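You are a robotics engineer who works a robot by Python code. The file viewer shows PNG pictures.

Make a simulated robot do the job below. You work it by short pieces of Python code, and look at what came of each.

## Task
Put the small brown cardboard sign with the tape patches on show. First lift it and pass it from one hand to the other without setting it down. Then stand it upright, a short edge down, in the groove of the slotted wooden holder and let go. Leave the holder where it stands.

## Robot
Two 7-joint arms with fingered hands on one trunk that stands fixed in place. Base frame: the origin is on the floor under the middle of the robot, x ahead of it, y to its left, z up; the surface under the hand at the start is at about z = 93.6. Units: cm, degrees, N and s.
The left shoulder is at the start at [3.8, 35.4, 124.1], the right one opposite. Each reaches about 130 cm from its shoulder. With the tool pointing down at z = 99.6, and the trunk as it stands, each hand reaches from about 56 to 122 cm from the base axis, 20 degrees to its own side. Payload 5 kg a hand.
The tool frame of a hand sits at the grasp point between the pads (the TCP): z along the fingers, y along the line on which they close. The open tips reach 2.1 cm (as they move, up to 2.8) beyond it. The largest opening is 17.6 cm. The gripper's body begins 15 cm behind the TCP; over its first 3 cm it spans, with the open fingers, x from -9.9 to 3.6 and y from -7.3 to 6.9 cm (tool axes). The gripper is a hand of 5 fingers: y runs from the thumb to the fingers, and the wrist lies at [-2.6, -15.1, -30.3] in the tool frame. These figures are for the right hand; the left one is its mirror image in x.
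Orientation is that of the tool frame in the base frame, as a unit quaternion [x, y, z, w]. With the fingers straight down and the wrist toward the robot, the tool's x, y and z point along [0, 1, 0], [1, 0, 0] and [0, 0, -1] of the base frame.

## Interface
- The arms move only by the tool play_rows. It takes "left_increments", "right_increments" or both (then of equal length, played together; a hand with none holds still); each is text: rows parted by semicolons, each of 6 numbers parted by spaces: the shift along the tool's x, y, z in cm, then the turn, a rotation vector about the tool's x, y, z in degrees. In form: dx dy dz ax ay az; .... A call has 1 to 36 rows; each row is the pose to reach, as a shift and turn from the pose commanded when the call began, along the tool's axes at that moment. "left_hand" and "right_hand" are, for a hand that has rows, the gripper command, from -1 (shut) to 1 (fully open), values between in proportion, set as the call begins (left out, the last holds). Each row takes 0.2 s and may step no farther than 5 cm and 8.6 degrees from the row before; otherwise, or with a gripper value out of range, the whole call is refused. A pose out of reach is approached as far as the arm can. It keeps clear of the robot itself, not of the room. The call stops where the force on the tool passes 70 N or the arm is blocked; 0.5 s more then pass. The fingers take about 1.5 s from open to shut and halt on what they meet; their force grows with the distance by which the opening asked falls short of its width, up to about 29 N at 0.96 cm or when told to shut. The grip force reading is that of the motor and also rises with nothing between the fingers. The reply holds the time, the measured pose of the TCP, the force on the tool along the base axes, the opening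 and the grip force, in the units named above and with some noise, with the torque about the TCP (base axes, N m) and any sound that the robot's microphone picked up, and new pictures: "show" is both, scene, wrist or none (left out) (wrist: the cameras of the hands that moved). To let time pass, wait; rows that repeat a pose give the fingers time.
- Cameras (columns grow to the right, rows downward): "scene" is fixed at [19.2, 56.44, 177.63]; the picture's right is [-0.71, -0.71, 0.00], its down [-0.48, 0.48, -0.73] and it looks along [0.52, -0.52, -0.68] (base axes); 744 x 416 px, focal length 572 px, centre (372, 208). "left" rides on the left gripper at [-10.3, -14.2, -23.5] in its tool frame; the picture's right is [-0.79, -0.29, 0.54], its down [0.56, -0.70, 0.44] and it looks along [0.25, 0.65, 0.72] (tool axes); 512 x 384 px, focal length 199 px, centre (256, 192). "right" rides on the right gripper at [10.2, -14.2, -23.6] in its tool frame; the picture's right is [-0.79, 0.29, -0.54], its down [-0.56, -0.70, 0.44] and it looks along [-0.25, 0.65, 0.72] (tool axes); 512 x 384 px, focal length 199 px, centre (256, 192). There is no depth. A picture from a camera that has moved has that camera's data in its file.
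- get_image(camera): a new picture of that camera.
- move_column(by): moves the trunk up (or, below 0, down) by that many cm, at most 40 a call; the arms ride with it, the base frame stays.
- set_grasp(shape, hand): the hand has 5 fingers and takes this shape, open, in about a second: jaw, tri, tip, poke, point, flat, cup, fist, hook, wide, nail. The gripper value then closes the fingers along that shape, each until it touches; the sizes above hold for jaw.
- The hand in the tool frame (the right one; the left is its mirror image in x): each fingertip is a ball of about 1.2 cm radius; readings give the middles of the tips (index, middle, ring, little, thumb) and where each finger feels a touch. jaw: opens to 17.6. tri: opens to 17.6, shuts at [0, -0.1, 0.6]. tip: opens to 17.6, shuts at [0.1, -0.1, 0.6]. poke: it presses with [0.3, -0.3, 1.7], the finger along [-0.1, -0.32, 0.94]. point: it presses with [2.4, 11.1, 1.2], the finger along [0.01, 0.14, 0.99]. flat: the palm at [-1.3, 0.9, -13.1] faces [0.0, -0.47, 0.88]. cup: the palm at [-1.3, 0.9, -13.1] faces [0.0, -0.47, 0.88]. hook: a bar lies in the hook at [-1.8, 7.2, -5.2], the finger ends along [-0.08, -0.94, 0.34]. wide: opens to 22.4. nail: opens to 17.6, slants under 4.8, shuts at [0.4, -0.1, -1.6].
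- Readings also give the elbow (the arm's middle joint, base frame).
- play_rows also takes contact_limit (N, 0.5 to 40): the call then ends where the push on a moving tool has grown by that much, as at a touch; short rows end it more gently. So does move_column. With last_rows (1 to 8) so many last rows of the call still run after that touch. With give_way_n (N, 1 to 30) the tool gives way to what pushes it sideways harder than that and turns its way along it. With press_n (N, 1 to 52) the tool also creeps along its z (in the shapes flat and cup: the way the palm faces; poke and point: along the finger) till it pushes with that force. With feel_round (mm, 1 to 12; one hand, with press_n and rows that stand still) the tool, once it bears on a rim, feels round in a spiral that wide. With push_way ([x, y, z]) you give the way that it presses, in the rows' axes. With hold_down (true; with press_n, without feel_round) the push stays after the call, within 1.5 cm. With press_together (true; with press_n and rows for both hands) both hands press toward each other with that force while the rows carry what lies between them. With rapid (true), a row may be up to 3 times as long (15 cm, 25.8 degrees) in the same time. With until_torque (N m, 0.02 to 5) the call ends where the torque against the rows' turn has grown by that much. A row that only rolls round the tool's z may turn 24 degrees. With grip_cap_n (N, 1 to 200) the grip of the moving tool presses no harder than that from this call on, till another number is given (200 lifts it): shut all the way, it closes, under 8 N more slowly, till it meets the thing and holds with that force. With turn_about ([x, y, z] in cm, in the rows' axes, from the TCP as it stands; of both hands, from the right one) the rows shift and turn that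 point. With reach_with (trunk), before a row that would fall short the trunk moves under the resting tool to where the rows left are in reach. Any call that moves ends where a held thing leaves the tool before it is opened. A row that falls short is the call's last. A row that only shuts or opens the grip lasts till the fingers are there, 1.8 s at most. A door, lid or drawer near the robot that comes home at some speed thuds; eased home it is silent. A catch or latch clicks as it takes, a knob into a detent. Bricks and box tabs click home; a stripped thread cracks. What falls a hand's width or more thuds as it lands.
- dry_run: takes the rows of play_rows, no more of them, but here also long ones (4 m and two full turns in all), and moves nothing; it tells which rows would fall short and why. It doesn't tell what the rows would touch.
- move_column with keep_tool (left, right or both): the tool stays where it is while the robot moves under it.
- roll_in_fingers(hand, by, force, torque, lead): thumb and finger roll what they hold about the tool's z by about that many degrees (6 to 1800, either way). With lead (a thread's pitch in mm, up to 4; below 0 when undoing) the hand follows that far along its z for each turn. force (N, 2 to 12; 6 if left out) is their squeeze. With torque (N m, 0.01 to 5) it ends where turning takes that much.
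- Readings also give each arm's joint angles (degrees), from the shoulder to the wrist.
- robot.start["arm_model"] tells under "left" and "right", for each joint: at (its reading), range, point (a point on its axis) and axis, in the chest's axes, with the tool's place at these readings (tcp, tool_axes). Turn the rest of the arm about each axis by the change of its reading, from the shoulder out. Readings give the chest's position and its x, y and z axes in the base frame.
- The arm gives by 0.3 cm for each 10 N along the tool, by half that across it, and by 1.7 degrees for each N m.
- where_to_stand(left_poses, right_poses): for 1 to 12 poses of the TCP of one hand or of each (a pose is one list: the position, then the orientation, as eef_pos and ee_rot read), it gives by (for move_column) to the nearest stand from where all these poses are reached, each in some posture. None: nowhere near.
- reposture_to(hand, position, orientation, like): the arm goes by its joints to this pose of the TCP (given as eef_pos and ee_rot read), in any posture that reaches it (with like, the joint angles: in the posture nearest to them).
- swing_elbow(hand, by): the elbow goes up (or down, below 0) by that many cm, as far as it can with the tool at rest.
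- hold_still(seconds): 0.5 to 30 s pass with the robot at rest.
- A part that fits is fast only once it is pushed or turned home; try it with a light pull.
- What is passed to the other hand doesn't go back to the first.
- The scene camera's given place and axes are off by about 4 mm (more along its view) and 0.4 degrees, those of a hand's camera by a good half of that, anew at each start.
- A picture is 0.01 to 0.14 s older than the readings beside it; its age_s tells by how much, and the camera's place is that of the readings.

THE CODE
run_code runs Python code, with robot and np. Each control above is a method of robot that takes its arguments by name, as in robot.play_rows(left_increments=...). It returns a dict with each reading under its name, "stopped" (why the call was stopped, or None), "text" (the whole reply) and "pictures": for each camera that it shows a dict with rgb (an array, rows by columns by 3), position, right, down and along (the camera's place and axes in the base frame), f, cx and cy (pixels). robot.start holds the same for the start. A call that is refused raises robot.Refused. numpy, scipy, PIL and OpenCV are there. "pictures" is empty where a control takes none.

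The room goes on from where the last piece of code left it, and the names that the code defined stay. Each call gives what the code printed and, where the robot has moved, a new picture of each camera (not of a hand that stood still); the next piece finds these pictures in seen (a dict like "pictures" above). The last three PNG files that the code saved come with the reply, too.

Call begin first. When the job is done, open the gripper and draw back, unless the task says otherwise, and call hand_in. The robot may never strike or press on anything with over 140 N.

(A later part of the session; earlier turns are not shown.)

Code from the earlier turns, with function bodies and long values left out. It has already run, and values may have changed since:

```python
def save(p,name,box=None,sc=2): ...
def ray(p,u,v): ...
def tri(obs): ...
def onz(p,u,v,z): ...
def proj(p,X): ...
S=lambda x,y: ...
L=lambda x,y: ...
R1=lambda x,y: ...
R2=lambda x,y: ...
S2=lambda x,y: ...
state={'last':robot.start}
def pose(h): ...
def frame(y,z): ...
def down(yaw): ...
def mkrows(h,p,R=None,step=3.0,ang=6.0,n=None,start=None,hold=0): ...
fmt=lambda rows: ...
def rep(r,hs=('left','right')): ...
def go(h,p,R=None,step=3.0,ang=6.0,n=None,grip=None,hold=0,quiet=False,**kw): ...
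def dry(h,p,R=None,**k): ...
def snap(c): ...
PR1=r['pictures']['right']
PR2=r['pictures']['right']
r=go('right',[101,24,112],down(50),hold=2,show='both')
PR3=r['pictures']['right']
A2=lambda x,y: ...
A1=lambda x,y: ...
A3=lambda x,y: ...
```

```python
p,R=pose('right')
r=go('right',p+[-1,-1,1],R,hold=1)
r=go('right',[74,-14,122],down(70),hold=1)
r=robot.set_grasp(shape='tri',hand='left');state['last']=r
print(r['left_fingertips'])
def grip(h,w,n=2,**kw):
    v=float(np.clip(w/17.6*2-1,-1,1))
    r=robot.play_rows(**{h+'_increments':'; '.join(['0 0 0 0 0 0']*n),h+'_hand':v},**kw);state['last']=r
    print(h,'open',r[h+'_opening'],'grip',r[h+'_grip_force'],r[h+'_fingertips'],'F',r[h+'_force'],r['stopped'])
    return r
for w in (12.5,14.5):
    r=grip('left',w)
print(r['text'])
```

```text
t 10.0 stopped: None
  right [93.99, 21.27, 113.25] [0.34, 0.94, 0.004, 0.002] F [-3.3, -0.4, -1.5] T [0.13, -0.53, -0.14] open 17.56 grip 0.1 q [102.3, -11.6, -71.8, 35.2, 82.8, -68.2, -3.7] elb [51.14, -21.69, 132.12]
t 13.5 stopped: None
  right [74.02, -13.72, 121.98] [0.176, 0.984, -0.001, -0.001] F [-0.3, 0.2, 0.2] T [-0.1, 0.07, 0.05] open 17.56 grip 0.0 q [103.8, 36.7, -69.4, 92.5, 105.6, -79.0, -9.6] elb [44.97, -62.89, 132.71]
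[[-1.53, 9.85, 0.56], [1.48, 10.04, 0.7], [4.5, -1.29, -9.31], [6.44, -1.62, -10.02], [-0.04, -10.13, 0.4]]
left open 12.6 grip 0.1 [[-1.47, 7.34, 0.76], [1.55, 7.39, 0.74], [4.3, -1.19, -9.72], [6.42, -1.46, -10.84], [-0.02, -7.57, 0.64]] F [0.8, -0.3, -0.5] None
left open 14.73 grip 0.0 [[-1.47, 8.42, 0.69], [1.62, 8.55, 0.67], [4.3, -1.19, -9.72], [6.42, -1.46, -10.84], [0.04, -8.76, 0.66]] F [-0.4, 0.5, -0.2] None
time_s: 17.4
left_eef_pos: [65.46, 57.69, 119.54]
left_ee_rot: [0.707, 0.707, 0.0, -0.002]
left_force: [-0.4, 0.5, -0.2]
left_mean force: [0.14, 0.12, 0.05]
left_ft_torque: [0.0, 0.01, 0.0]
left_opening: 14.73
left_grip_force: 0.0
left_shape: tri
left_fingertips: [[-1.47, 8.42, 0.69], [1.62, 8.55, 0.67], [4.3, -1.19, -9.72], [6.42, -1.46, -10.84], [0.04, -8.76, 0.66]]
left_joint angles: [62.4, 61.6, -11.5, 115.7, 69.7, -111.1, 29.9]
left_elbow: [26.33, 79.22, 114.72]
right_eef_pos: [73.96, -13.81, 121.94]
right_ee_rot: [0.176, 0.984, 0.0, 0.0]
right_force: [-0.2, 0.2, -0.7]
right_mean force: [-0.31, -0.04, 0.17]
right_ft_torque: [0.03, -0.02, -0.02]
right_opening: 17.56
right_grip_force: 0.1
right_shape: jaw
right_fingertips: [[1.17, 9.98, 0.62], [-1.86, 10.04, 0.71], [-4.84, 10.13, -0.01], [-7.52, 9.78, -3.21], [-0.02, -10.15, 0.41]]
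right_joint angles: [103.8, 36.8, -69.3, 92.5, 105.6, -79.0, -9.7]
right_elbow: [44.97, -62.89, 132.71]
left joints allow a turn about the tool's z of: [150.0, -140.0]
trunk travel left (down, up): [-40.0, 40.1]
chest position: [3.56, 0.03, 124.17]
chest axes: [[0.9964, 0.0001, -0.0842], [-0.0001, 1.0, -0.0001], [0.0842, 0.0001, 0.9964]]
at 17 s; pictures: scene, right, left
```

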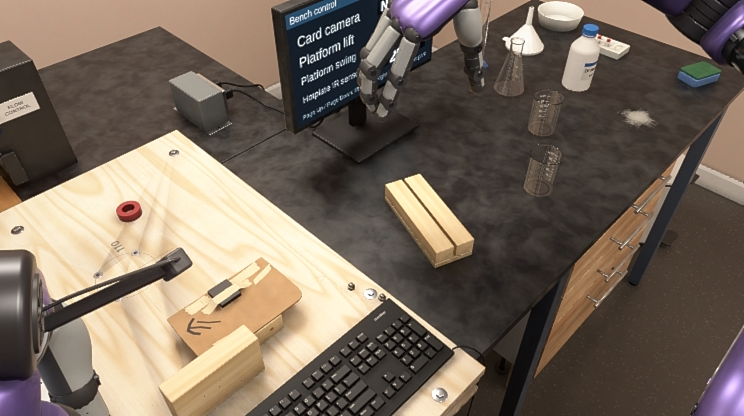

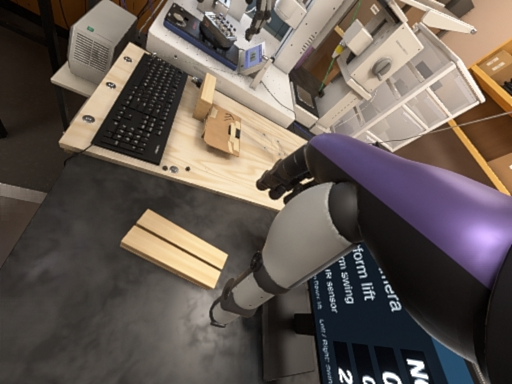

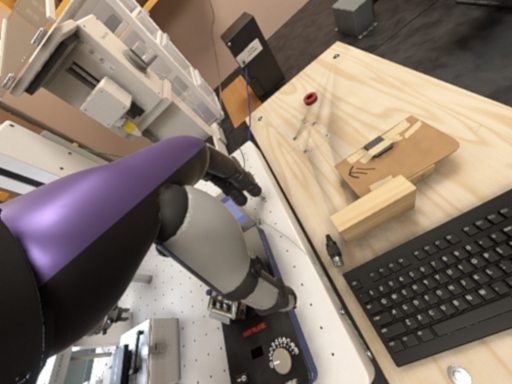

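```python
pl=lambda p,R:list(map(float,p))+list(map(float,R.as_quat()))
gdir=np.array([np.cos(np.radians(-20.2)),np.sin(np.radians(-20.2)),0]);gn=np.array([-gdir[1],gdir[0],0])
RLh=frame(gdir,-gn)
print(RLh.as_matrix())
print(robot.where_to_stand(left_poses=[pl([76.1,24.6,100],down(0)),pl([74,10,122],RLh)],right_poses=[pl([74,10,123],down(70)),pl([70,-10.5,111],down(70))])['text'])
d=dry('left',[76.1,24.6,119],down(0))
if 'every row is in reach' in d['text']:
    r=go('left',[76.1,24.6,119],down(0),hold=1,show='both')
    PL1=r['pictures']['left']
```

```text
[[ 0.    0.94 -0.35]
 [ 0.   -0.35 -0.94]
 [-1.    0.    0.  ]]
by: 10.0
every row is in reach
left fingertips at the last pose, as now bent (base frame): [[84.4, 23.1, 118.3], [84.5, 26.2, 118.3], [74.8, 28.9, 128.7], [74.6, 31.0, 129.8], [67.3, 24.6, 118.4]]
t 20.6 stopped: None
  left [76.12, 24.67, 119.08] [0.708, 0.707, 0.0, -0.002] F [0.7, 0.4, 1.1] T [-0.02, 0.08, 0.02] open 14.74 grip 0.0 q [95.3, 39.0, -58.9, 109.4, 65.3, -104.1, 59.4] elb [44.67, 64.45, 126.78]
at 21 s; pictures: scene, left
```

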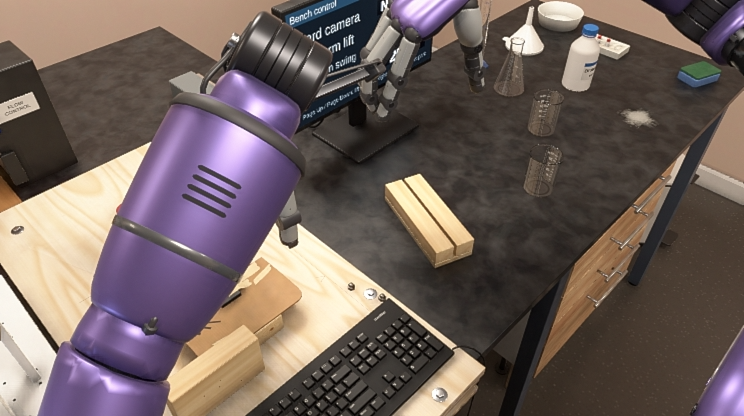

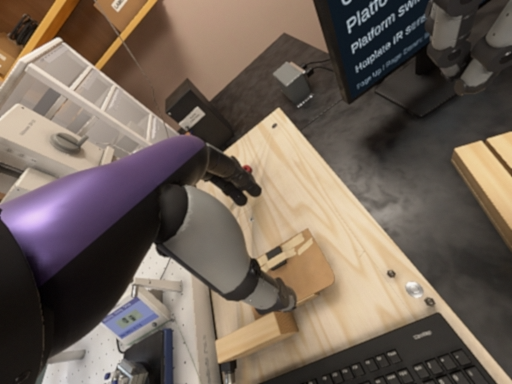

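```python
r=robot.move_column(by=10);state['last']=r;rep(r);print(r['chest position'])
d=dry('left',[76.15,24.6,107],down(0))
if 'every row is in reach' in d['text']:
    r=go('left',[76.15,24.6,107],down(0),step=2,hold=2,show='both')
    PL2=r['pictures']['left']
    save(PL2,'a.png',(200,130,380,350),5)
```

```text
t 22.3 stopped: None
  left [76.16, 24.69, 129.06] [0.707, 0.707, 0.0, 0.001] F [1.5, -0.5, 0.9] T [0.0, 0.07, -0.03] open 14.74 grip 0.0 q [81.3, 31.5, -43.1, 108.6, 54.3, -114.1, 52.2] elb [46.22, 59.39, 129.23]
  right [74.15, -13.85, 131.86] [0.177, 0.984, 0.002, 0.0] F [1.4, -2.1, 2.7] T [0.36, 0.0, -0.05] open 17.56 grip 0.1 q [86.0, 28.1, -45.0, 91.3, 90.3, -95.1, -8.4] elb [48.02, -56.59, 132.55]
[2.72, 0.01, 134.41]
every row is in reach
left fingertips at the last pose, as now bent (base frame): [[84.4, 23.1, 106.3], [84.5, 26.2, 106.3], [74.8, 28.9, 116.7], [74.6, 31.0, 117.8], [67.3, 24.6, 106.4]]
t 25.3 stopped: None
  left [76.02, 24.65, 106.89] [0.706, 0.708, 0.001, 0.0] F [0.0, 0.4, 0.1] T [0.02, 0.0, 0.02] open 14.74 grip 0.1 q [71.7, 42.0, -60.4, 116.4, 48.0, -94.3, 61.5] elb [40.07, 66.37, 122.49]
at 25 s; pictures: scene, right, left, a.png
```

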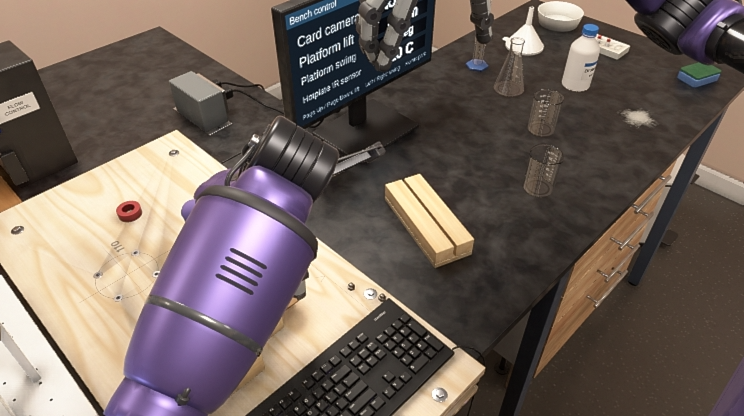

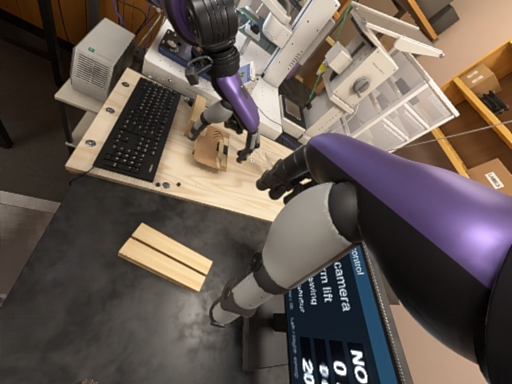

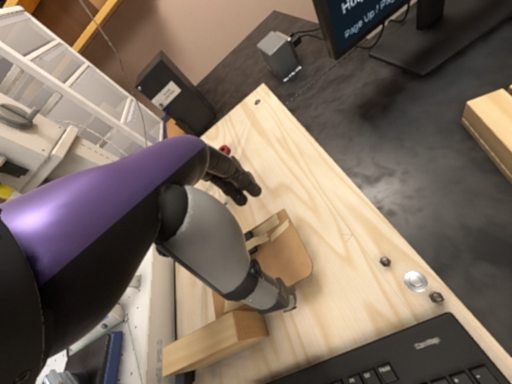

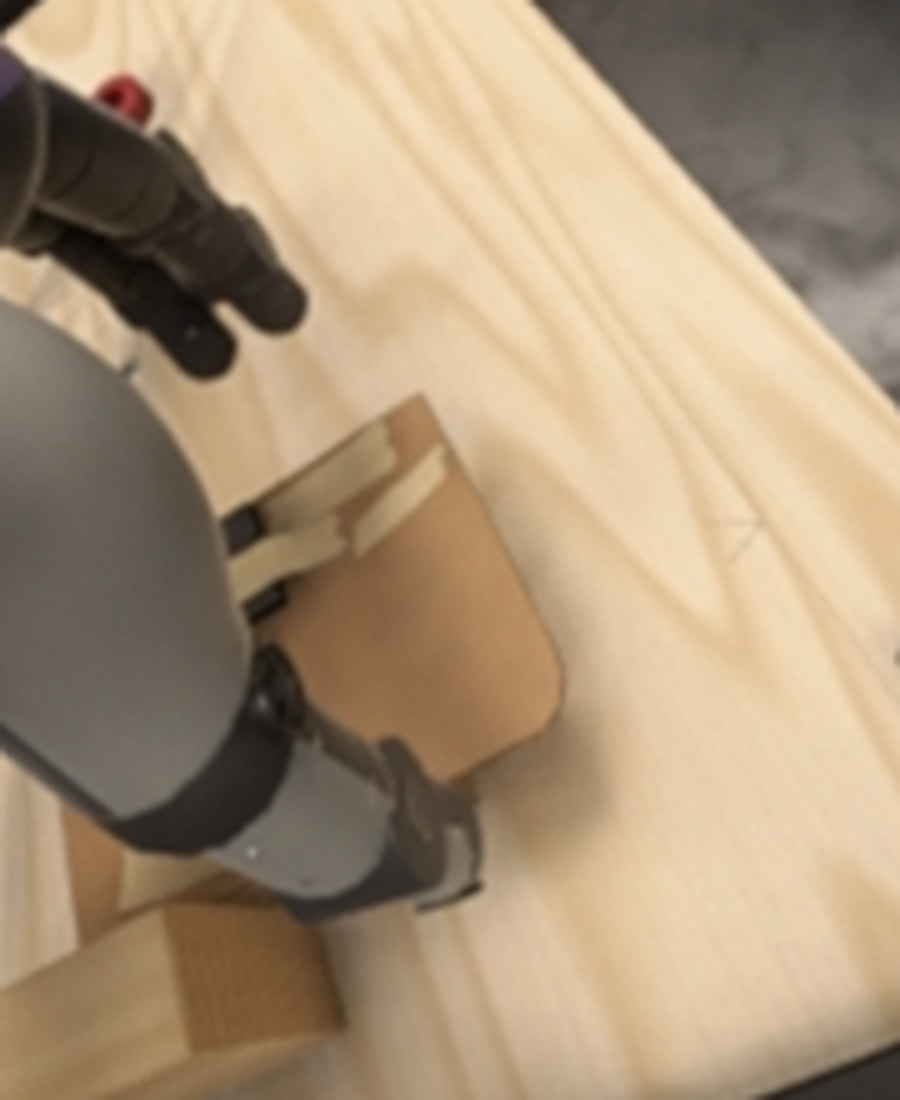

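```python
B2=lambda x,y:(PL2,200+x/5,130+y/5)
print(tri([B2(420,393),L(507,127)]))
print(tri([B2(420,393),L(507,127),S(607,135),R1(399,455),A1(572,897),A2(828,708),A3(280,554)]))
print([onz(*B2(x,y),100) for x,y in [(420,393),(562,660),(530,738),(470,772)]])
r=go('left',[76.15,24.7,103],down(0),step=1,contact_limit=3)
r=go('left',[76.15,24.7,100.3],down(0),step=0.7,hold=2,contact_limit=3,show='both')
PL3=r['pictures']['left']
save(PL3,'a.png',(200,130,380,350),5)
print([onz(PL3,*proj(PL3,[82.3,21.5,100]),100)],proj(PL3,[82.3,21.5,100]))
```

```text
(array([82.78, 21.46, 99.11]), array([0.09, 0.09]))
(array([82.38, 21.48, 99.84]), array([0.25, 0.34, 0.49, 0.1 , 0.12, 0.11, 0.1 ]))
[array([ 82.07,  21.24, 100.  ]), array([ 71.37,  21.01, 100.  ]), array([ 69.87,  22.92, 100.  ]), array([ 69.81,  25.05, 100.  ])]
t 27.3 stopped: None
  left [76.09, 24.76, 103.19] [0.706, 0.709, 0.001, 0.0] F [-0.4, 0.3, -0.5] T [-0.01, -0.03, 0.0] open 14.74 grip 0.1 q [68.7, 42.4, -61.5, 116.4, 45.1, -91.8, 61.9] elb [39.25, 67.02, 120.54]
t 29.0 stopped: None
  left [76.03, 24.67, 100.13] [0.71, 0.704, 0.0, 0.0] F [-0.1, 0.0, 0.2] T [-0.01, -0.02, -0.01] open 14.74 grip 0.0 q [67.1, 42.9, -63.2, 116.2, 43.3, -89.3, 62.1] elb [38.35, 67.21, 119.44]
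[array([ 82.3,  21.5, 100. ])] [263.75 193.48]
at 29 s; pictures: scene, left, a.png
```

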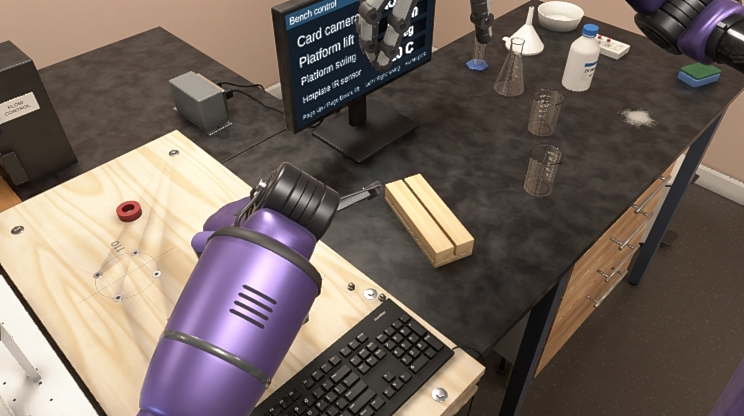

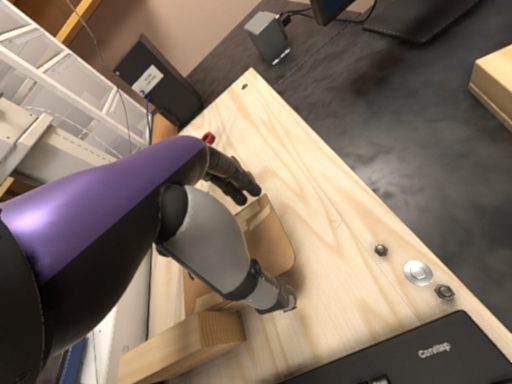

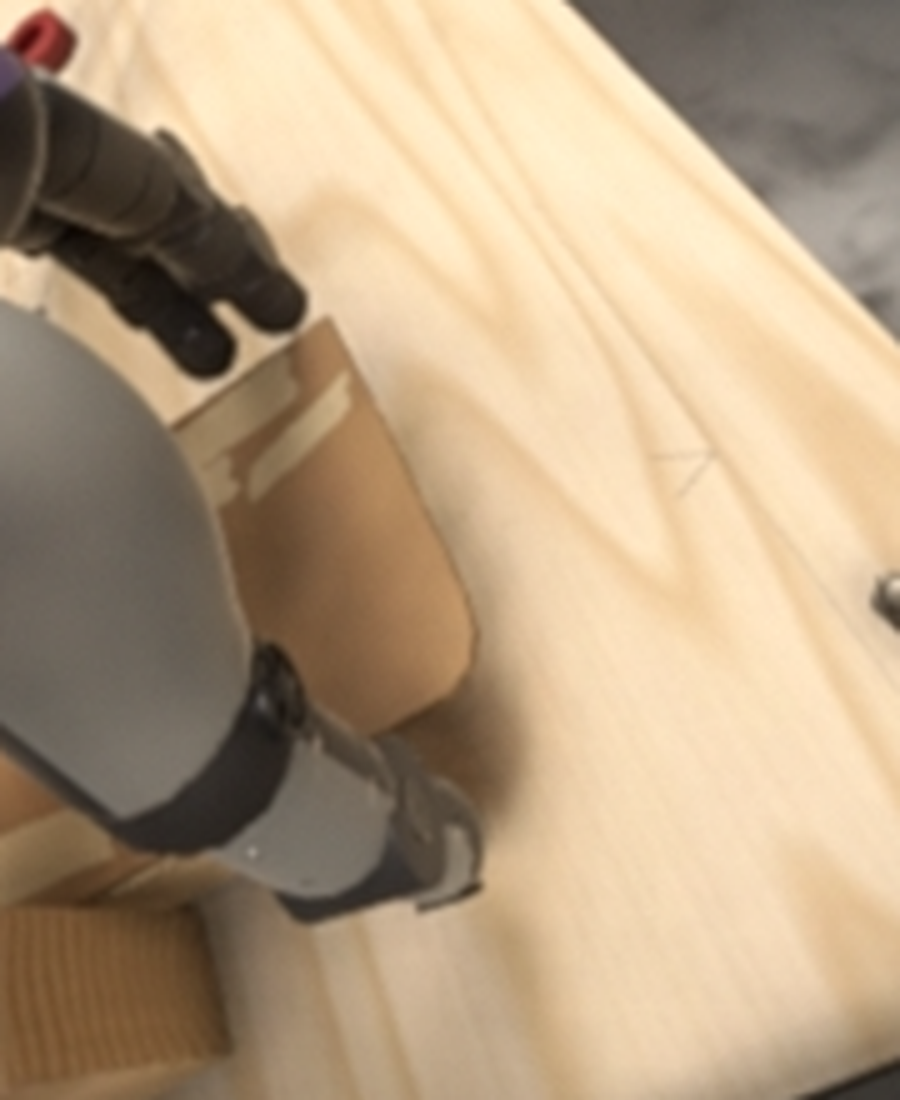

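```python
r=grip('left',13.3)
r=grip('left',0,n=4,grip_cap_n=7,show='wrist')
print(r['text'])
PL4=r['pictures']['left']
save(PL4,'a.png',(200,130,380,350),5)
```

```text
left open 13.22 grip 0.0 [[-1.47, 7.92, 0.72], [1.49, 7.89, 0.69], [4.33, -1.17, -9.67], [6.42, -1.46, -10.84], [0.05, -8.14, 0.5]] F [-0.3, -0.4, -0.1] None
left open 12.14 grip 6.8 [[-1.53, 7.28, 0.69], [1.52, 7.29, 0.7], [4.41, -1.09, -11.22], [6.36, -1.14, -12.1], [-0.01, -7.4, 0.45]] F [0.2, 0.0, 0.1] None
time_s: 32.4
left_eef_pos: [76.04, 24.68, 100.1]
left_ee_rot: [0.71, 0.704, 0.0, 0.0]
left_force: [0.2, 0.0, 0.1]
left_mean force: [-0.12, 0.18, -0.19]
left_ft_torque: [-0.01, 0.0, -0.01]
left_opening: 12.14
left_grip_force: 6.8
left_shape: tri
left_fingertips: [[-1.53, 7.28, 0.69], [1.52, 7.29, 0.7], [4.41, -1.09, -11.22], [6.36, -1.14, -12.1], [-0.01, -7.4, 0.45]]
left_touch: [[-1.49, 6.28, 0.71], [1.5, 6.3, 0.7], -, -, [0.01, -6.26, 0.45]]
left_joint angles: [67.1, 42.9, -63.2, 116.2, 43.3, -89.3, 62.1]
left_elbow: [38.35, 67.21, 119.44]
right_eef_pos: [74.14, -13.92, 131.88]
right_ee_rot: [0.176, 0.984, 0.0, 0.0]
right_force: [0.9, -0.7, -1.0]
right_mean force: [-0.14, -0.03, 0.01]
right_ft_torque: [-0.02, -0.03, -0.03]
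right_opening: 17.56
right_grip_force: 0.1
right_shape: jaw
right_fingertips: [[1.17, 9.98, 0.62], [-1.86, 10.04, 0.71], [-4.84, 10.13, -0.01], [-7.52, 9.78, -3.21], [-0.02, -10.15, 0.41]]
right_joint angles: [86.2, 27.8, -44.8, 91.0, 90.1, -95.6, -8.4]
right_elbow: [48.31, -56.51, 132.33]
left joints allow a turn about the tool's z of: [210.0, -120.0]
trunk travel left (down, up): [-50.0, 30.1]
chest position: [2.74, 0.0, 133.95]
chest axes: [[0.999, 0.0, -0.0446], [0.0, 1.0, 0.0], [0.0446, 0.0, 0.999]]
at 32 s; pictures: scene, left, a.png
```

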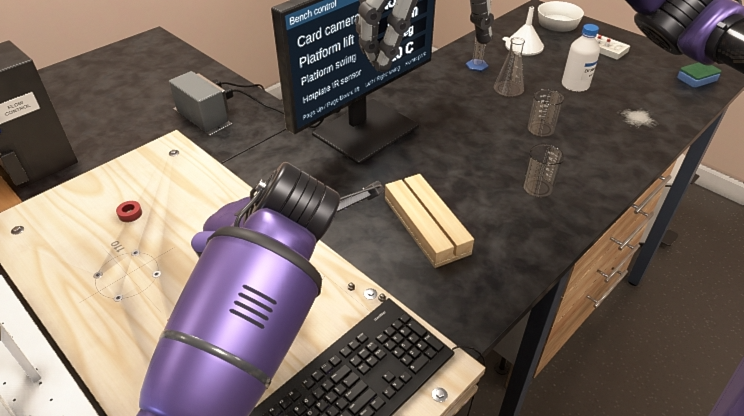

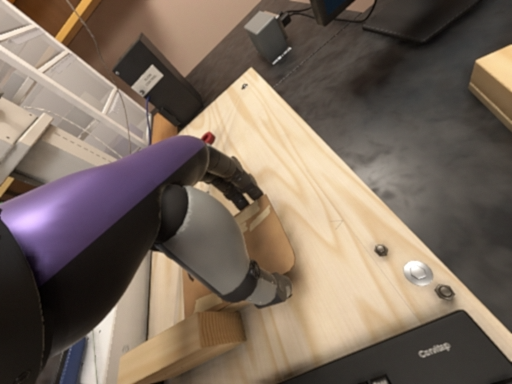

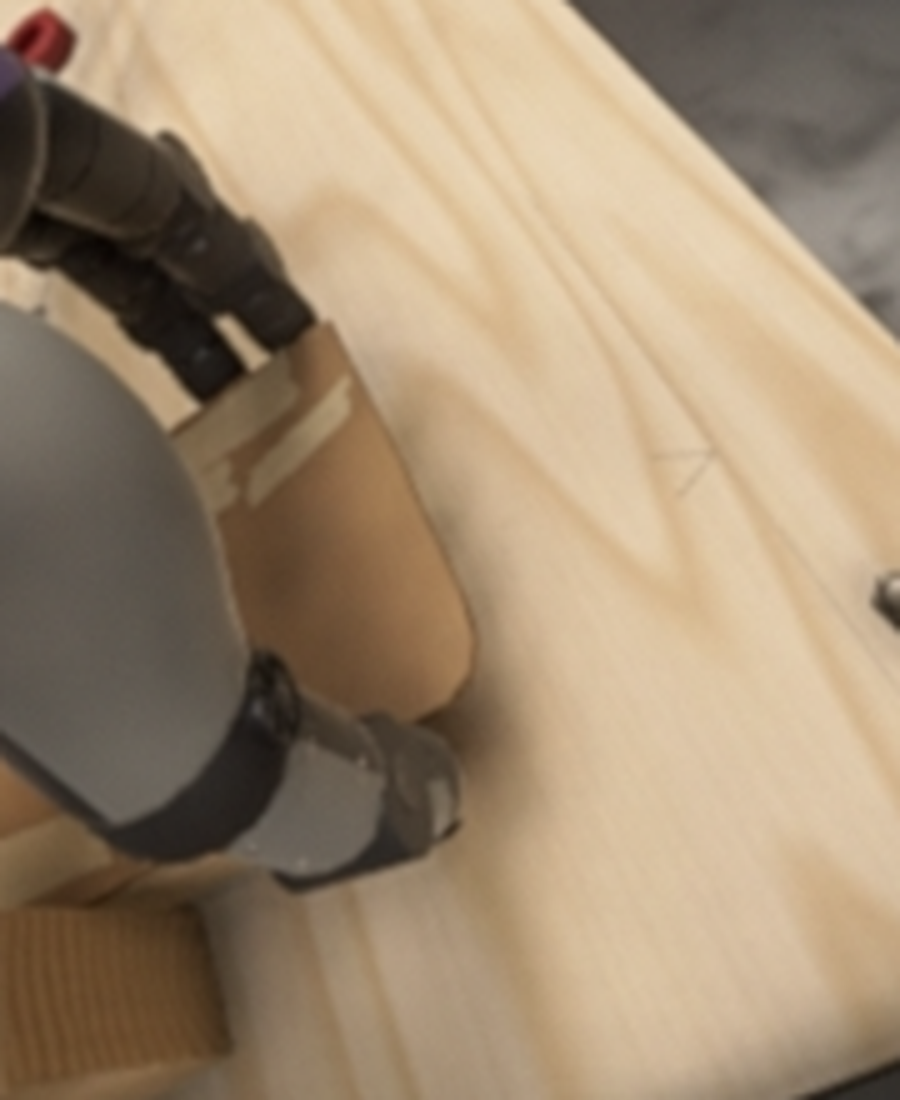

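```python
r=grip('left',0,n=3,grip_cap_n=12);print(r.get('left_touch'))
p,R=pose('left')
r=go('left',p+[0.3,0,2],R,step=0.4,hold=3,show='both');print(r.get('left_touch'),r.get('left_mean force'))
PL5=r['pictures']['left']
save(PL5,'a.png',(160,130,380,384),4)
save(PL4,'b.png',(160,130,380,384),4)
```

```text
left open 11.94 grip 11.8 [[-1.53, 7.28, 0.69], [1.52, 7.29, 0.7], [4.4, -0.71, -11.52], [6.49, -0.87, -12.42], [-0.01, -7.26, 0.51]] F [-0.4, 0.6, 0.4] None
[[-1.54, 6.38, 0.68], [1.52, 6.27, 0.67], None, None, [0.01, -6.19, 0.46]]
t 35.1 stopped: None
  left [76.26, 24.58, 102.19] [0.71, 0.704, 0.0, 0.0] F [0.1, 0.4, -0.8] T [0.01, 0.02, -0.03] open 11.94 grip 11.9 q [68.4, 42.5, -62.2, 115.9, 44.8, -90.6, 61.4] elb [39.44, 66.74, 120.29]
[[-1.53, 6.34, 0.74], [1.44, 6.33, 0.72], None, None, [-0.01, -6.22, 0.47]] [0.04, -0.19, 0.21]
at 35 s; pictures: scene, left, a.png, b.png
```

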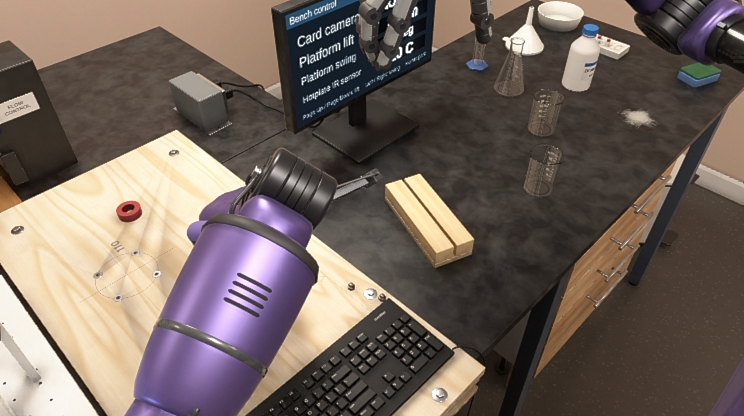

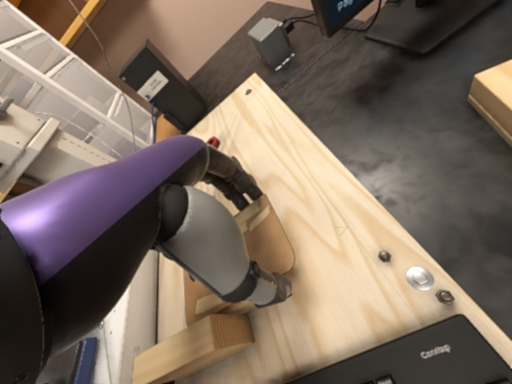

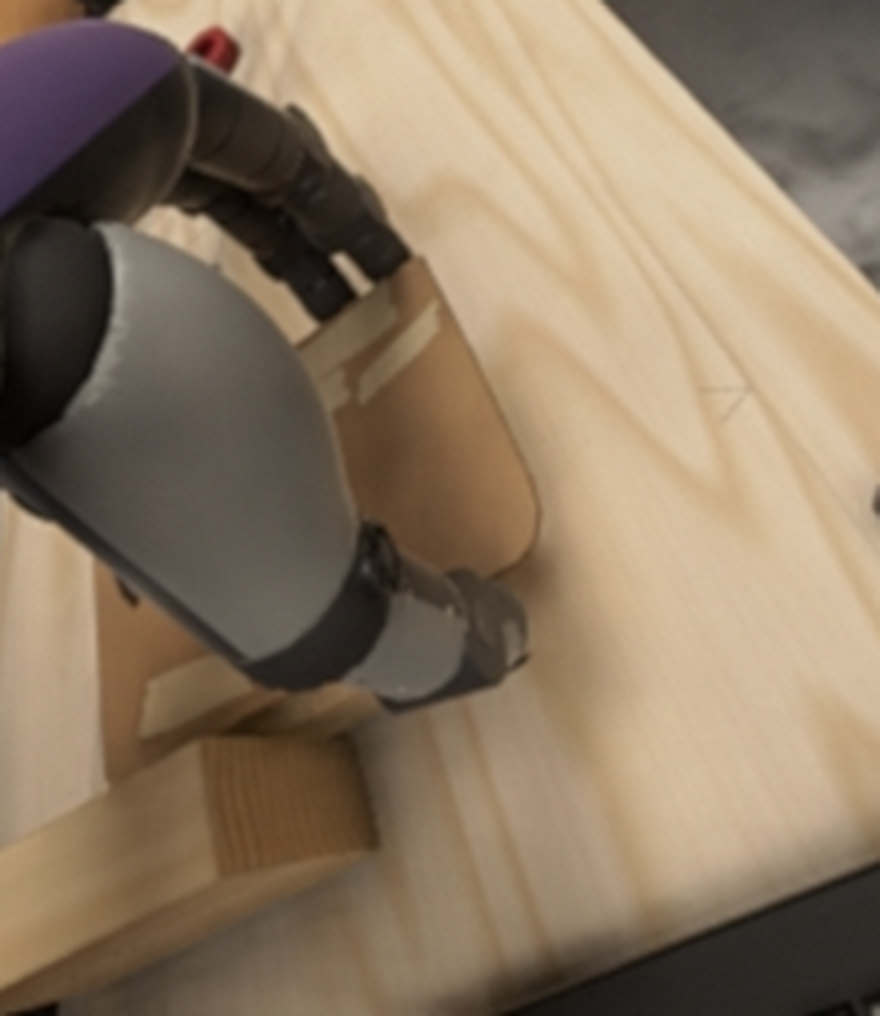

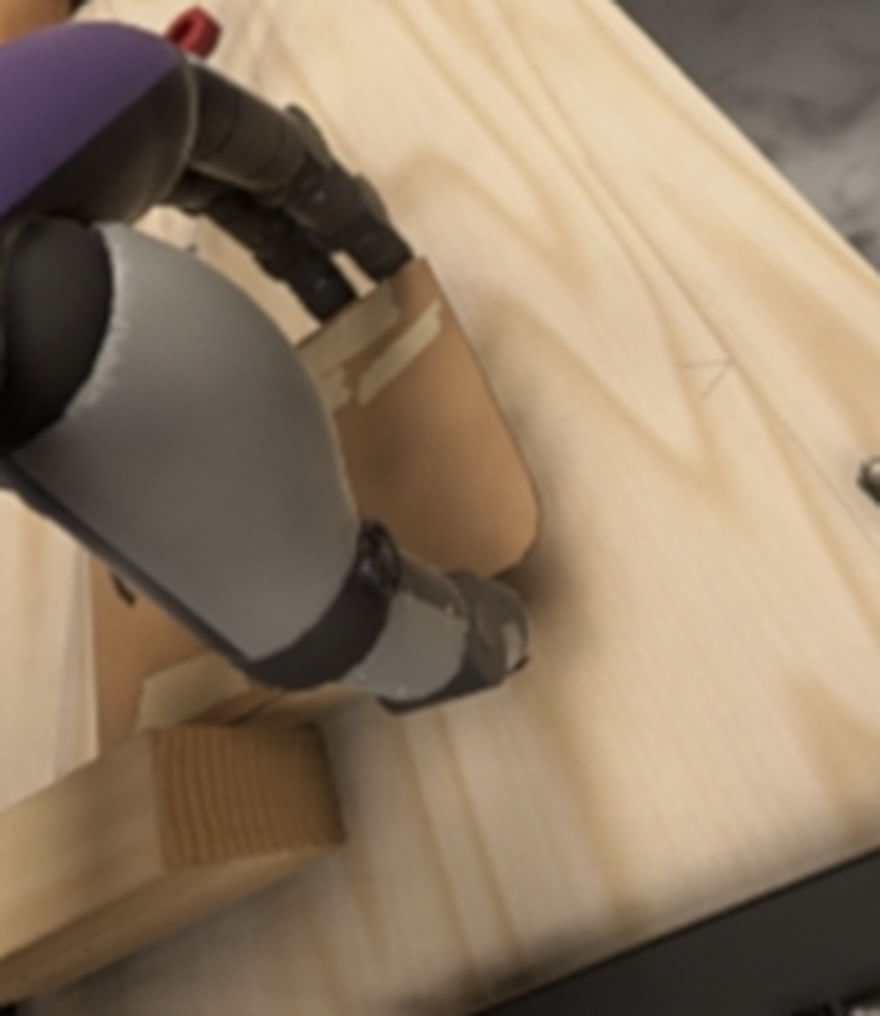

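```python
r=go('right',[72,-22,134],down(70),hold=1)
r=robot.set_grasp(shape='tri',hand='right');state['last']=r
r=grip('right',6)
p,R=pose('left')
r=go('left',p+[1.5,0,2],R,step=0.8);print(r.get('left_touch'))
r=go('left',[77.5,23,114],R,step=1.2,hold=2,show='both');print(r.get('left_touch'),r.get('left_mean force'))
d=dry('left',[74,12,124],RLh,ang=4)
save(r['pictures']['left'],'a.png',(160,130,380,384),4)
```

```text
t 36.9 stopped: None
  right [72.06, -22.18, 133.84] [0.173, 0.985, 0.0, -0.001] F [-1.0, -1.0, 0.4] T [0.02, -0.01, -0.02] open 17.56 grip 0.0 q [85.5, 34.5, -41.2, 93.2, 94.8, -99.0, -11.3] elb [45.39, -61.48, 132.57]
right open 5.87 grip 0.0 [[1.52, 4.27, 0.69], [-1.64, 4.18, 0.74], [-4.31, -1.2, -9.76], [-6.35, -1.37, -10.78], [-0.03, -4.38, 0.51]] F [0.8, 0.0, 1.3] None
t 42.2 stopped: None
  left [77.94, 24.62, 104.3] [0.71, 0.704, -0.002, -0.001] F [-0.2, 0.6, 0.6] T [-0.03, 0.06, 0.0] open 11.9 grip 11.8 q [69.8, 41.5, -61.4, 113.5, 46.1, -91.0, 59.8] elb [40.26, 65.91, 121.37]
[[-1.58, 6.33, 0.68], [1.53, 6.34, 0.71], None, None, [-0.02, -6.17, 0.47]]
t 44.5 stopped: None
  left [77.54, 23.02, 113.79] [0.71, 0.704, 0.001, -0.001] F [-0.1, -0.4, -0.3] T [-0.04, 0.05, 0.02] open 11.96 grip 12.2 q [77.5, 38.4, -58.5, 112.7, 52.2, -98.4, 59.6] elb [43.0, 63.92, 126.12]
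[[-1.64, 6.31, 0.79], [1.45, 6.32, 0.74], None, None, [0.02, -6.22, 0.47]] [0.09, -0.01, 0.13]
every row is in reach
left fingertips at the last pose, as now bent (base frame): [[80.6, 8.8, 125.6], [80.6, 8.8, 122.6], [77.3, 23.0, 119.7], [77.4, 23.9, 117.6], [66.9, 14.0, 124.1]]
at 45 s; pictures: scene, right, left, a.png
```

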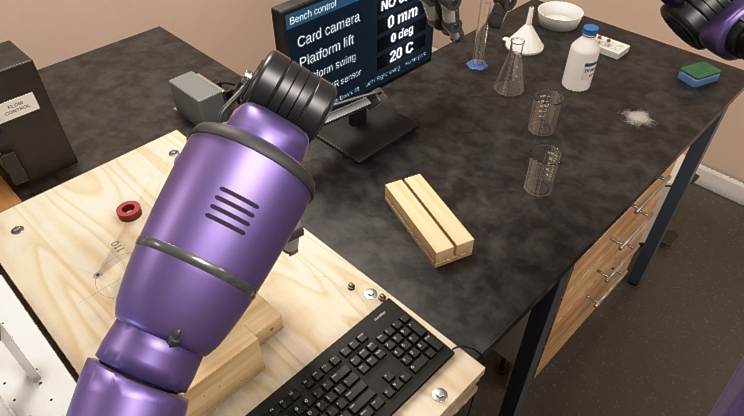

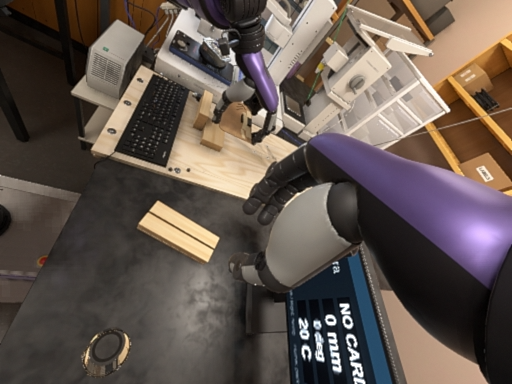

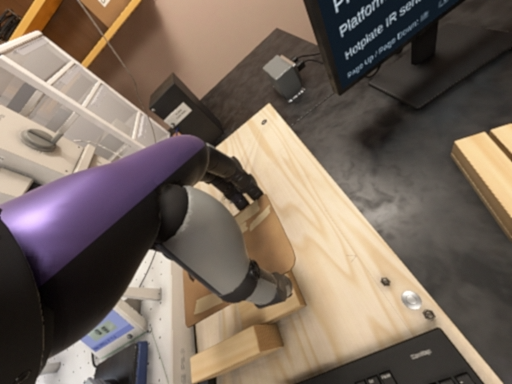

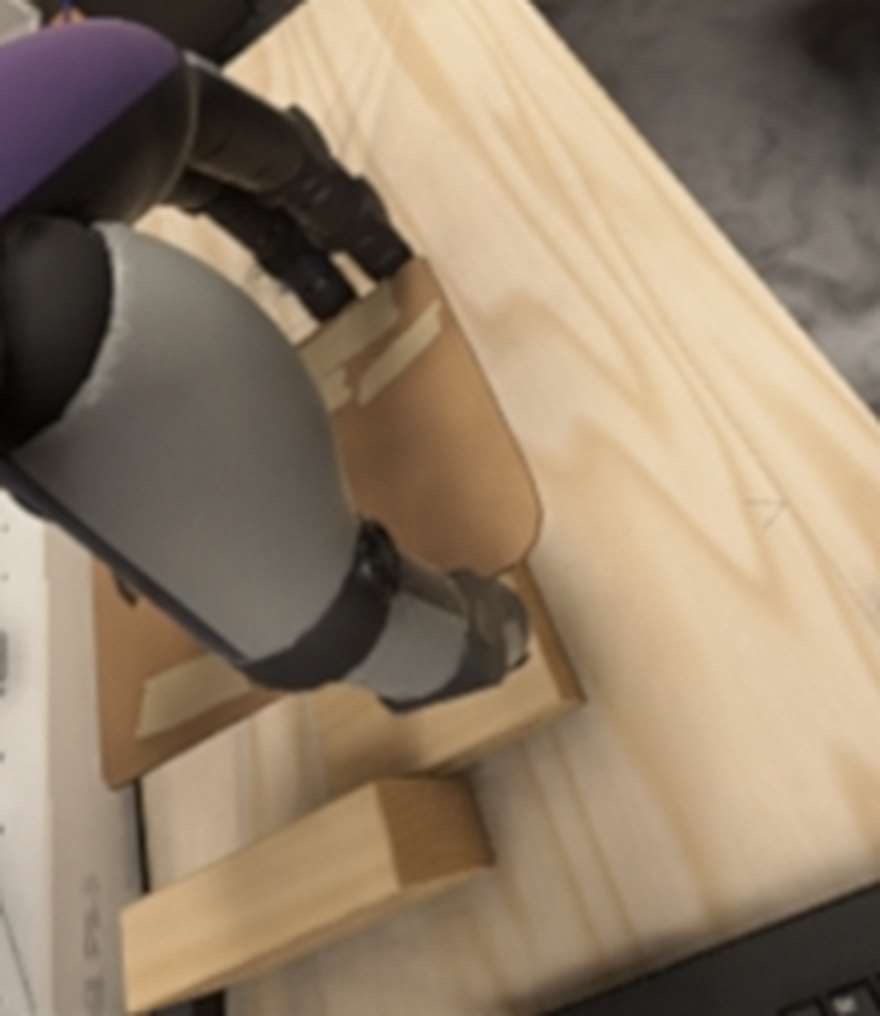

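```python
r=go('left',[76,17,125],down(0),step=1.5);print(r.get('left_touch'))
d=dry('left',[74,10,128],RLh,ang=3.5)
if 'every row is in reach' in d['text']:
    r=go('left',[74,10,128],RLh,ang=3.5,hold=2,show='both');print(r.get('left_touch'))
    PH=dict(r['pictures']);PH['right']=snap('right')
    save(PH['right'],'a.png',None,2)
```

```text
t 46.8 stopped: None
  left [75.95, 16.99, 125.17] [0.705, 0.709, 0.002, 0.001] F [-0.1, 0.1, 1.0] T [0.03, 0.04, 0.05] open 11.96 grip 11.7 q [90.7, 31.8, -61.5, 108.7, 60.1, -104.5, 65.0] elb [46.93, 58.77, 134.94]
[[-1.55, 6.31, 0.74], [1.37, 6.34, 0.69], None, None, [-0.04, -6.22, 0.47]]
every row is in reach
left fingertips at the last pose, as now bent (base frame): [[80.6, 6.8, 129.5], [80.6, 6.8, 126.5], [77.3, 21.0, 123.5], [77.4, 21.9, 121.4], [67.0, 12.0, 128.0]]
t 52.6 stopped: None
  left [74.01, 9.98, 128.03] [-0.579, -0.401, 0.584, -0.404] F [0.7, 0.4, 0.5] T [-0.01, 0.02, 0.02] open 11.96 grip 12.0 q [41.4, 33.1, -23.2, 100.8, 110.0, -51.7, 41.8] elb [32.86, 61.28, 103.38]
[[-1.61, 6.2, 0.75], [1.53, 6.32, 0.54], None, None, [0.05, -6.2, 0.55]]
at 53 s; pictures: scene, left, a.png
```

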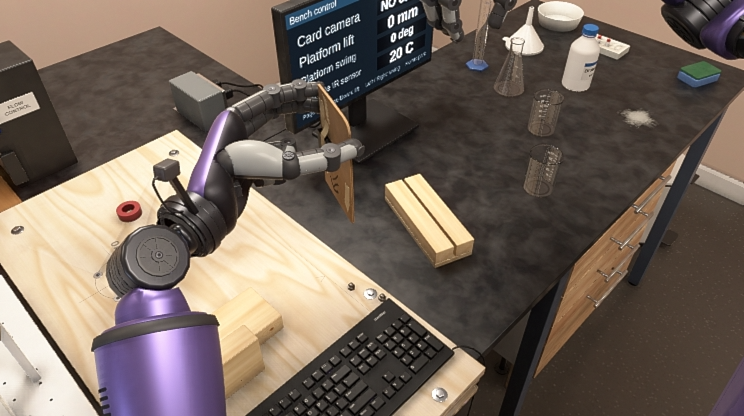

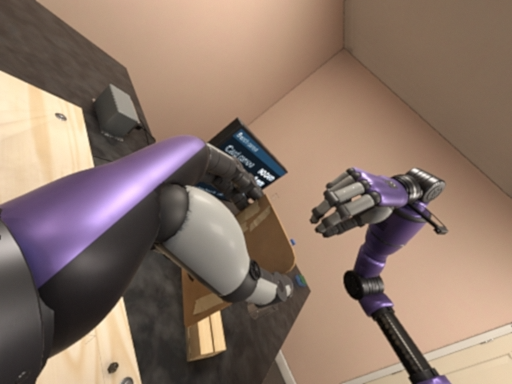

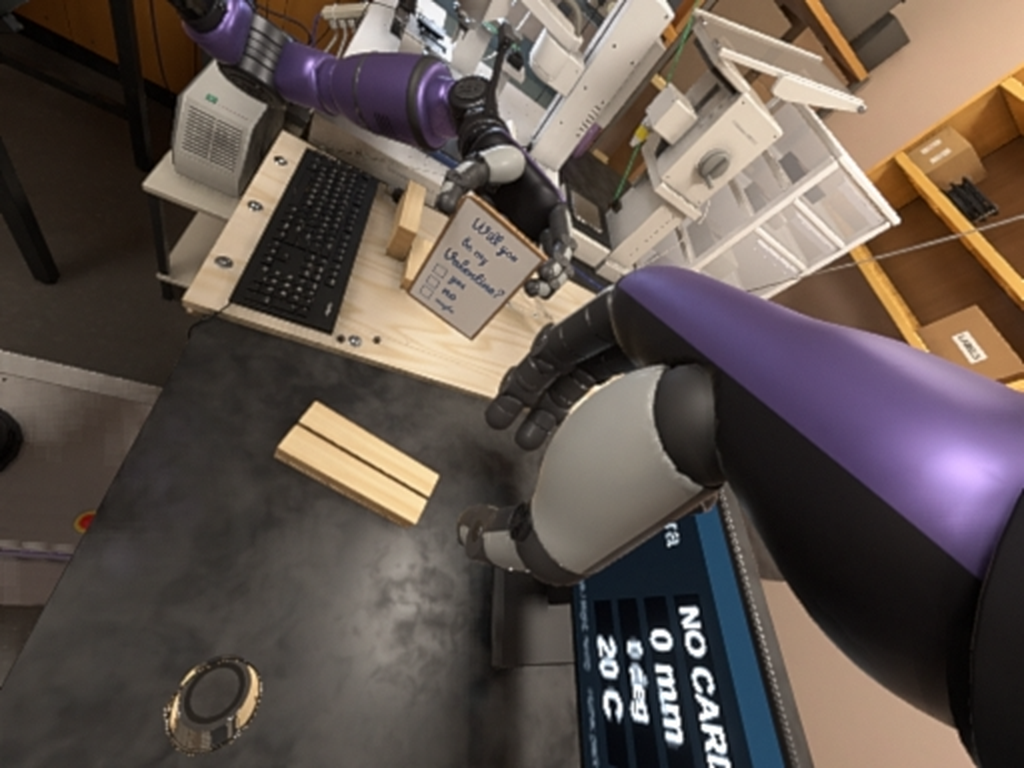

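```python
r=robot.swing_elbow(hand='left',by=10);state['last']=r;rep(r,('left',));print(r.get('left_touch'))
r=go('right',[73,-5,138],down(70),hold=2,show='both')
PH=dict(r['pictures']);PH['left']=snap('left')
save(PH['scene'],'a.png',(290,70,390,240),6)
save(PH['right'],'b.png',(160,110,320,270),6)
pL,RL=pose('left')
def signpts(pL,RL):
    return pL+RL.apply([[-3.3,6.3,0.6],[-3.3,-6.2,0.5],[16.4,6.3,0.6],[16.4,-6.2,0.5]])
for X in signpts(pL,RL):print(X,(proj(PH['scene'],X)-[290,70])*6,(proj(PH['right'],X)-[160,110])*6)
```

```text
t 54.1 stopped: None
  left [74.02, 10.1, 127.9] [-0.579, -0.402, 0.584, -0.404] F [-0.3, -0.2, -1.1] T [0.02, 0.01, -0.01] open 11.96 grip 11.7 q [53.3, 46.7, -45.8, 100.9, 132.9, -36.6, 28.8] elb [32.73, 69.95, 113.48]
[[-1.57, 6.28, 0.65], [1.46, 6.26, 0.59], None, None, [0.02, -6.21, 0.49]]
t 56.3 stopped: None
  right [72.92, -4.83, 137.98] [0.173, 0.985, 0.0, -0.001] F [0.1, -0.4, -0.2] T [0.0, -0.02, -0.02] open 5.84 grip 0.0 q [93.1, 18.7, -46.8, 85.1, 89.2, -96.4, -3.6] elb [50.61, -48.69, 137.57]
[ 79.62   7.16 131.26] [179.64  83.98] [618.61 517.22]
[ 67.97  11.68 131.3 ] [364.43 339.84] [329.61 305.45]
[ 79.53   7.1  111.56] [224.62 667.37] [385.16 694.56]
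[ 67.88  11.61 111.6 ] [386.82 938.65] [158.45 547.47]
at 56 s; pictures: scene, right, a.png, b.png
```

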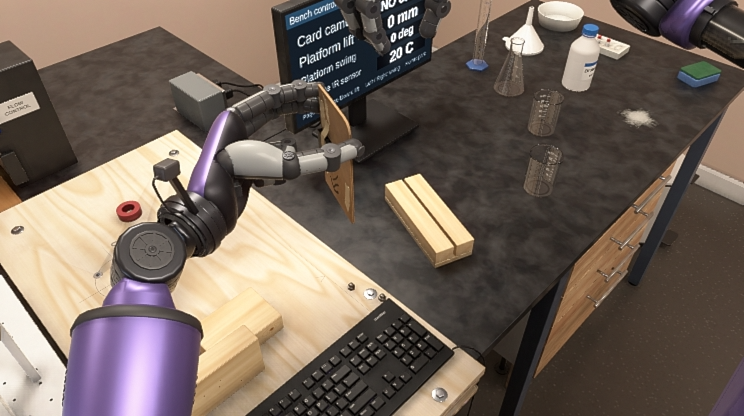

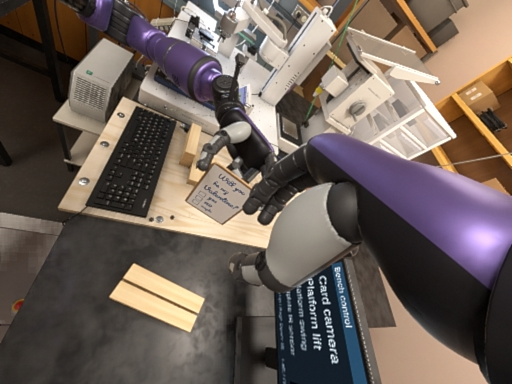

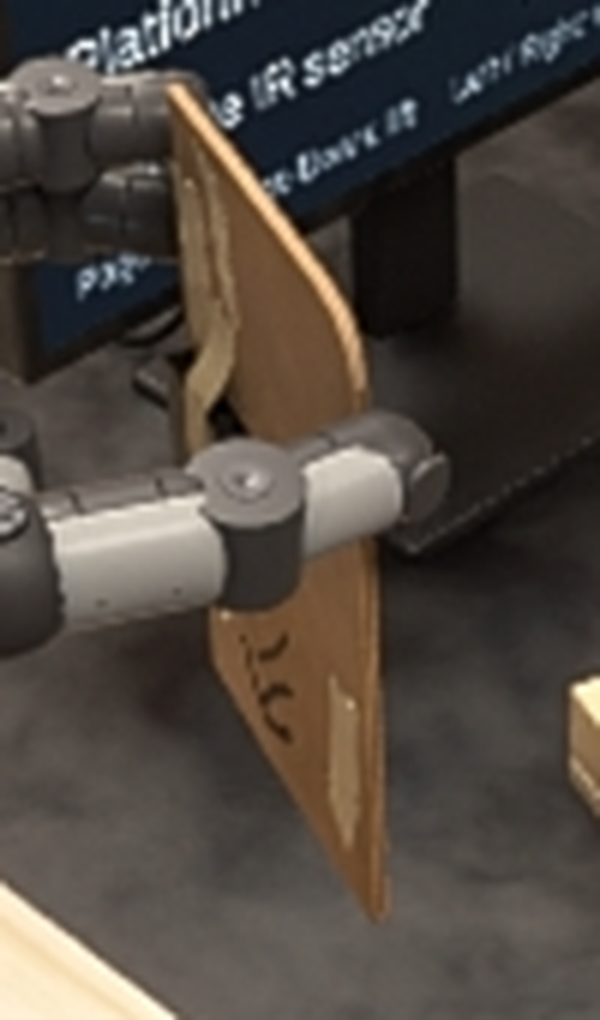

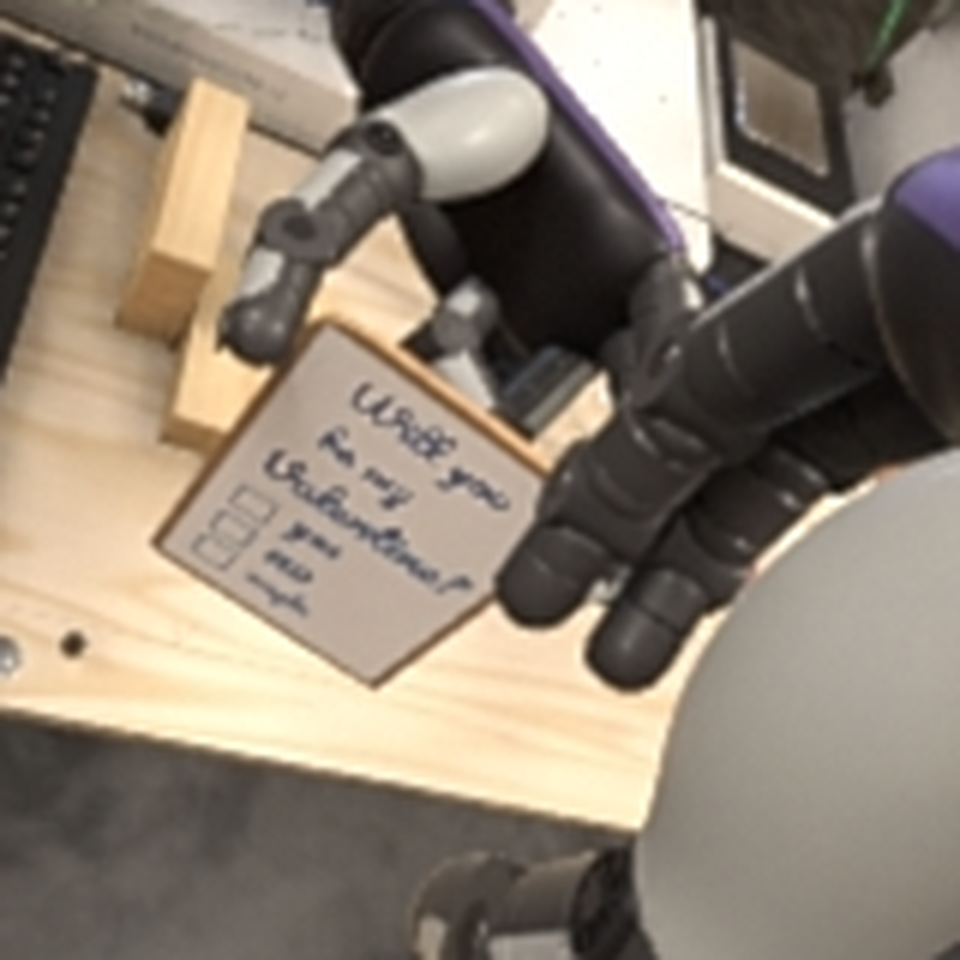

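```python
pL,RL=pose('left')
Rg=frame(-RL.as_matrix()[:,2],RL.as_matrix()[:,0])
pg=pL+RL.apply([-0.1,0.3,0.35]);print(pg,Rg.as_quat())
r=grip('right',5)
d=dry('right',pg+[0,0,10],Rg)
if 'every row is in reach' in d['text']:
    r=go('right',pg+[0,0,10],Rg,step=2)
    r=go('right',pg+[0,0,5.5],Rg,step=1,hold=2,contact_limit=3,show='both')
    PH=dict(r['pictures']);PH['left']=snap('left')
    save(PH['scene'],'a.png',(250,10,410,240),4)
    save(PH['right'],'b.png',(150,120,350,340),4)
    save(PH['left'],'c.png',(170,110,400,340),4)
```

```text
[ 74.09   9.51 128.08] [ 0.18  0.98 -0.   -0.  ]
right open 4.71 grip 0.0 [[1.51, 3.71, 0.77], [-1.58, 3.6, 0.73], [-4.31, -1.23, -9.75], [-6.39, -1.44, -10.94], [0.03, -3.73, 0.48]] F [0.4, 0.6, 0.2] None
every row is in reach
right fingertips at the last pose, as now bent (base frame): [[73.9, 13.5, 137.4], [76.8, 12.3, 137.4], [77.6, 6.9, 147.8], [79.5, 6.0, 149.0], [72.7, 6.1, 137.6]]
t 59.5 stopped: None
  right [74.04, 9.6, 138.04] [0.179, 0.984, -0.006, -0.001] F [0.2, -0.1, -0.2] T [-0.05, -0.07, -0.03] open 4.76 grip 0.1 q [96.1, 5.5, -51.2, 75.0, 83.1, -92.4, -1.0] elb [52.33, -37.3, 140.91]
t 62.0 stopped: None
  right [74.11, 9.57, 133.77] [0.181, 0.983, 0.002, -0.004] F [0.9, 0.8, 0.3] T [-0.01, -0.03, -0.03] open 4.76 grip 0.0 q [92.0, 7.1, -51.7, 79.0, 81.6, -90.3, -0.2] elb [52.67, -39.03, 137.32]
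at 62 s; pictures: scene, right, a.png, b.png, c.png
```

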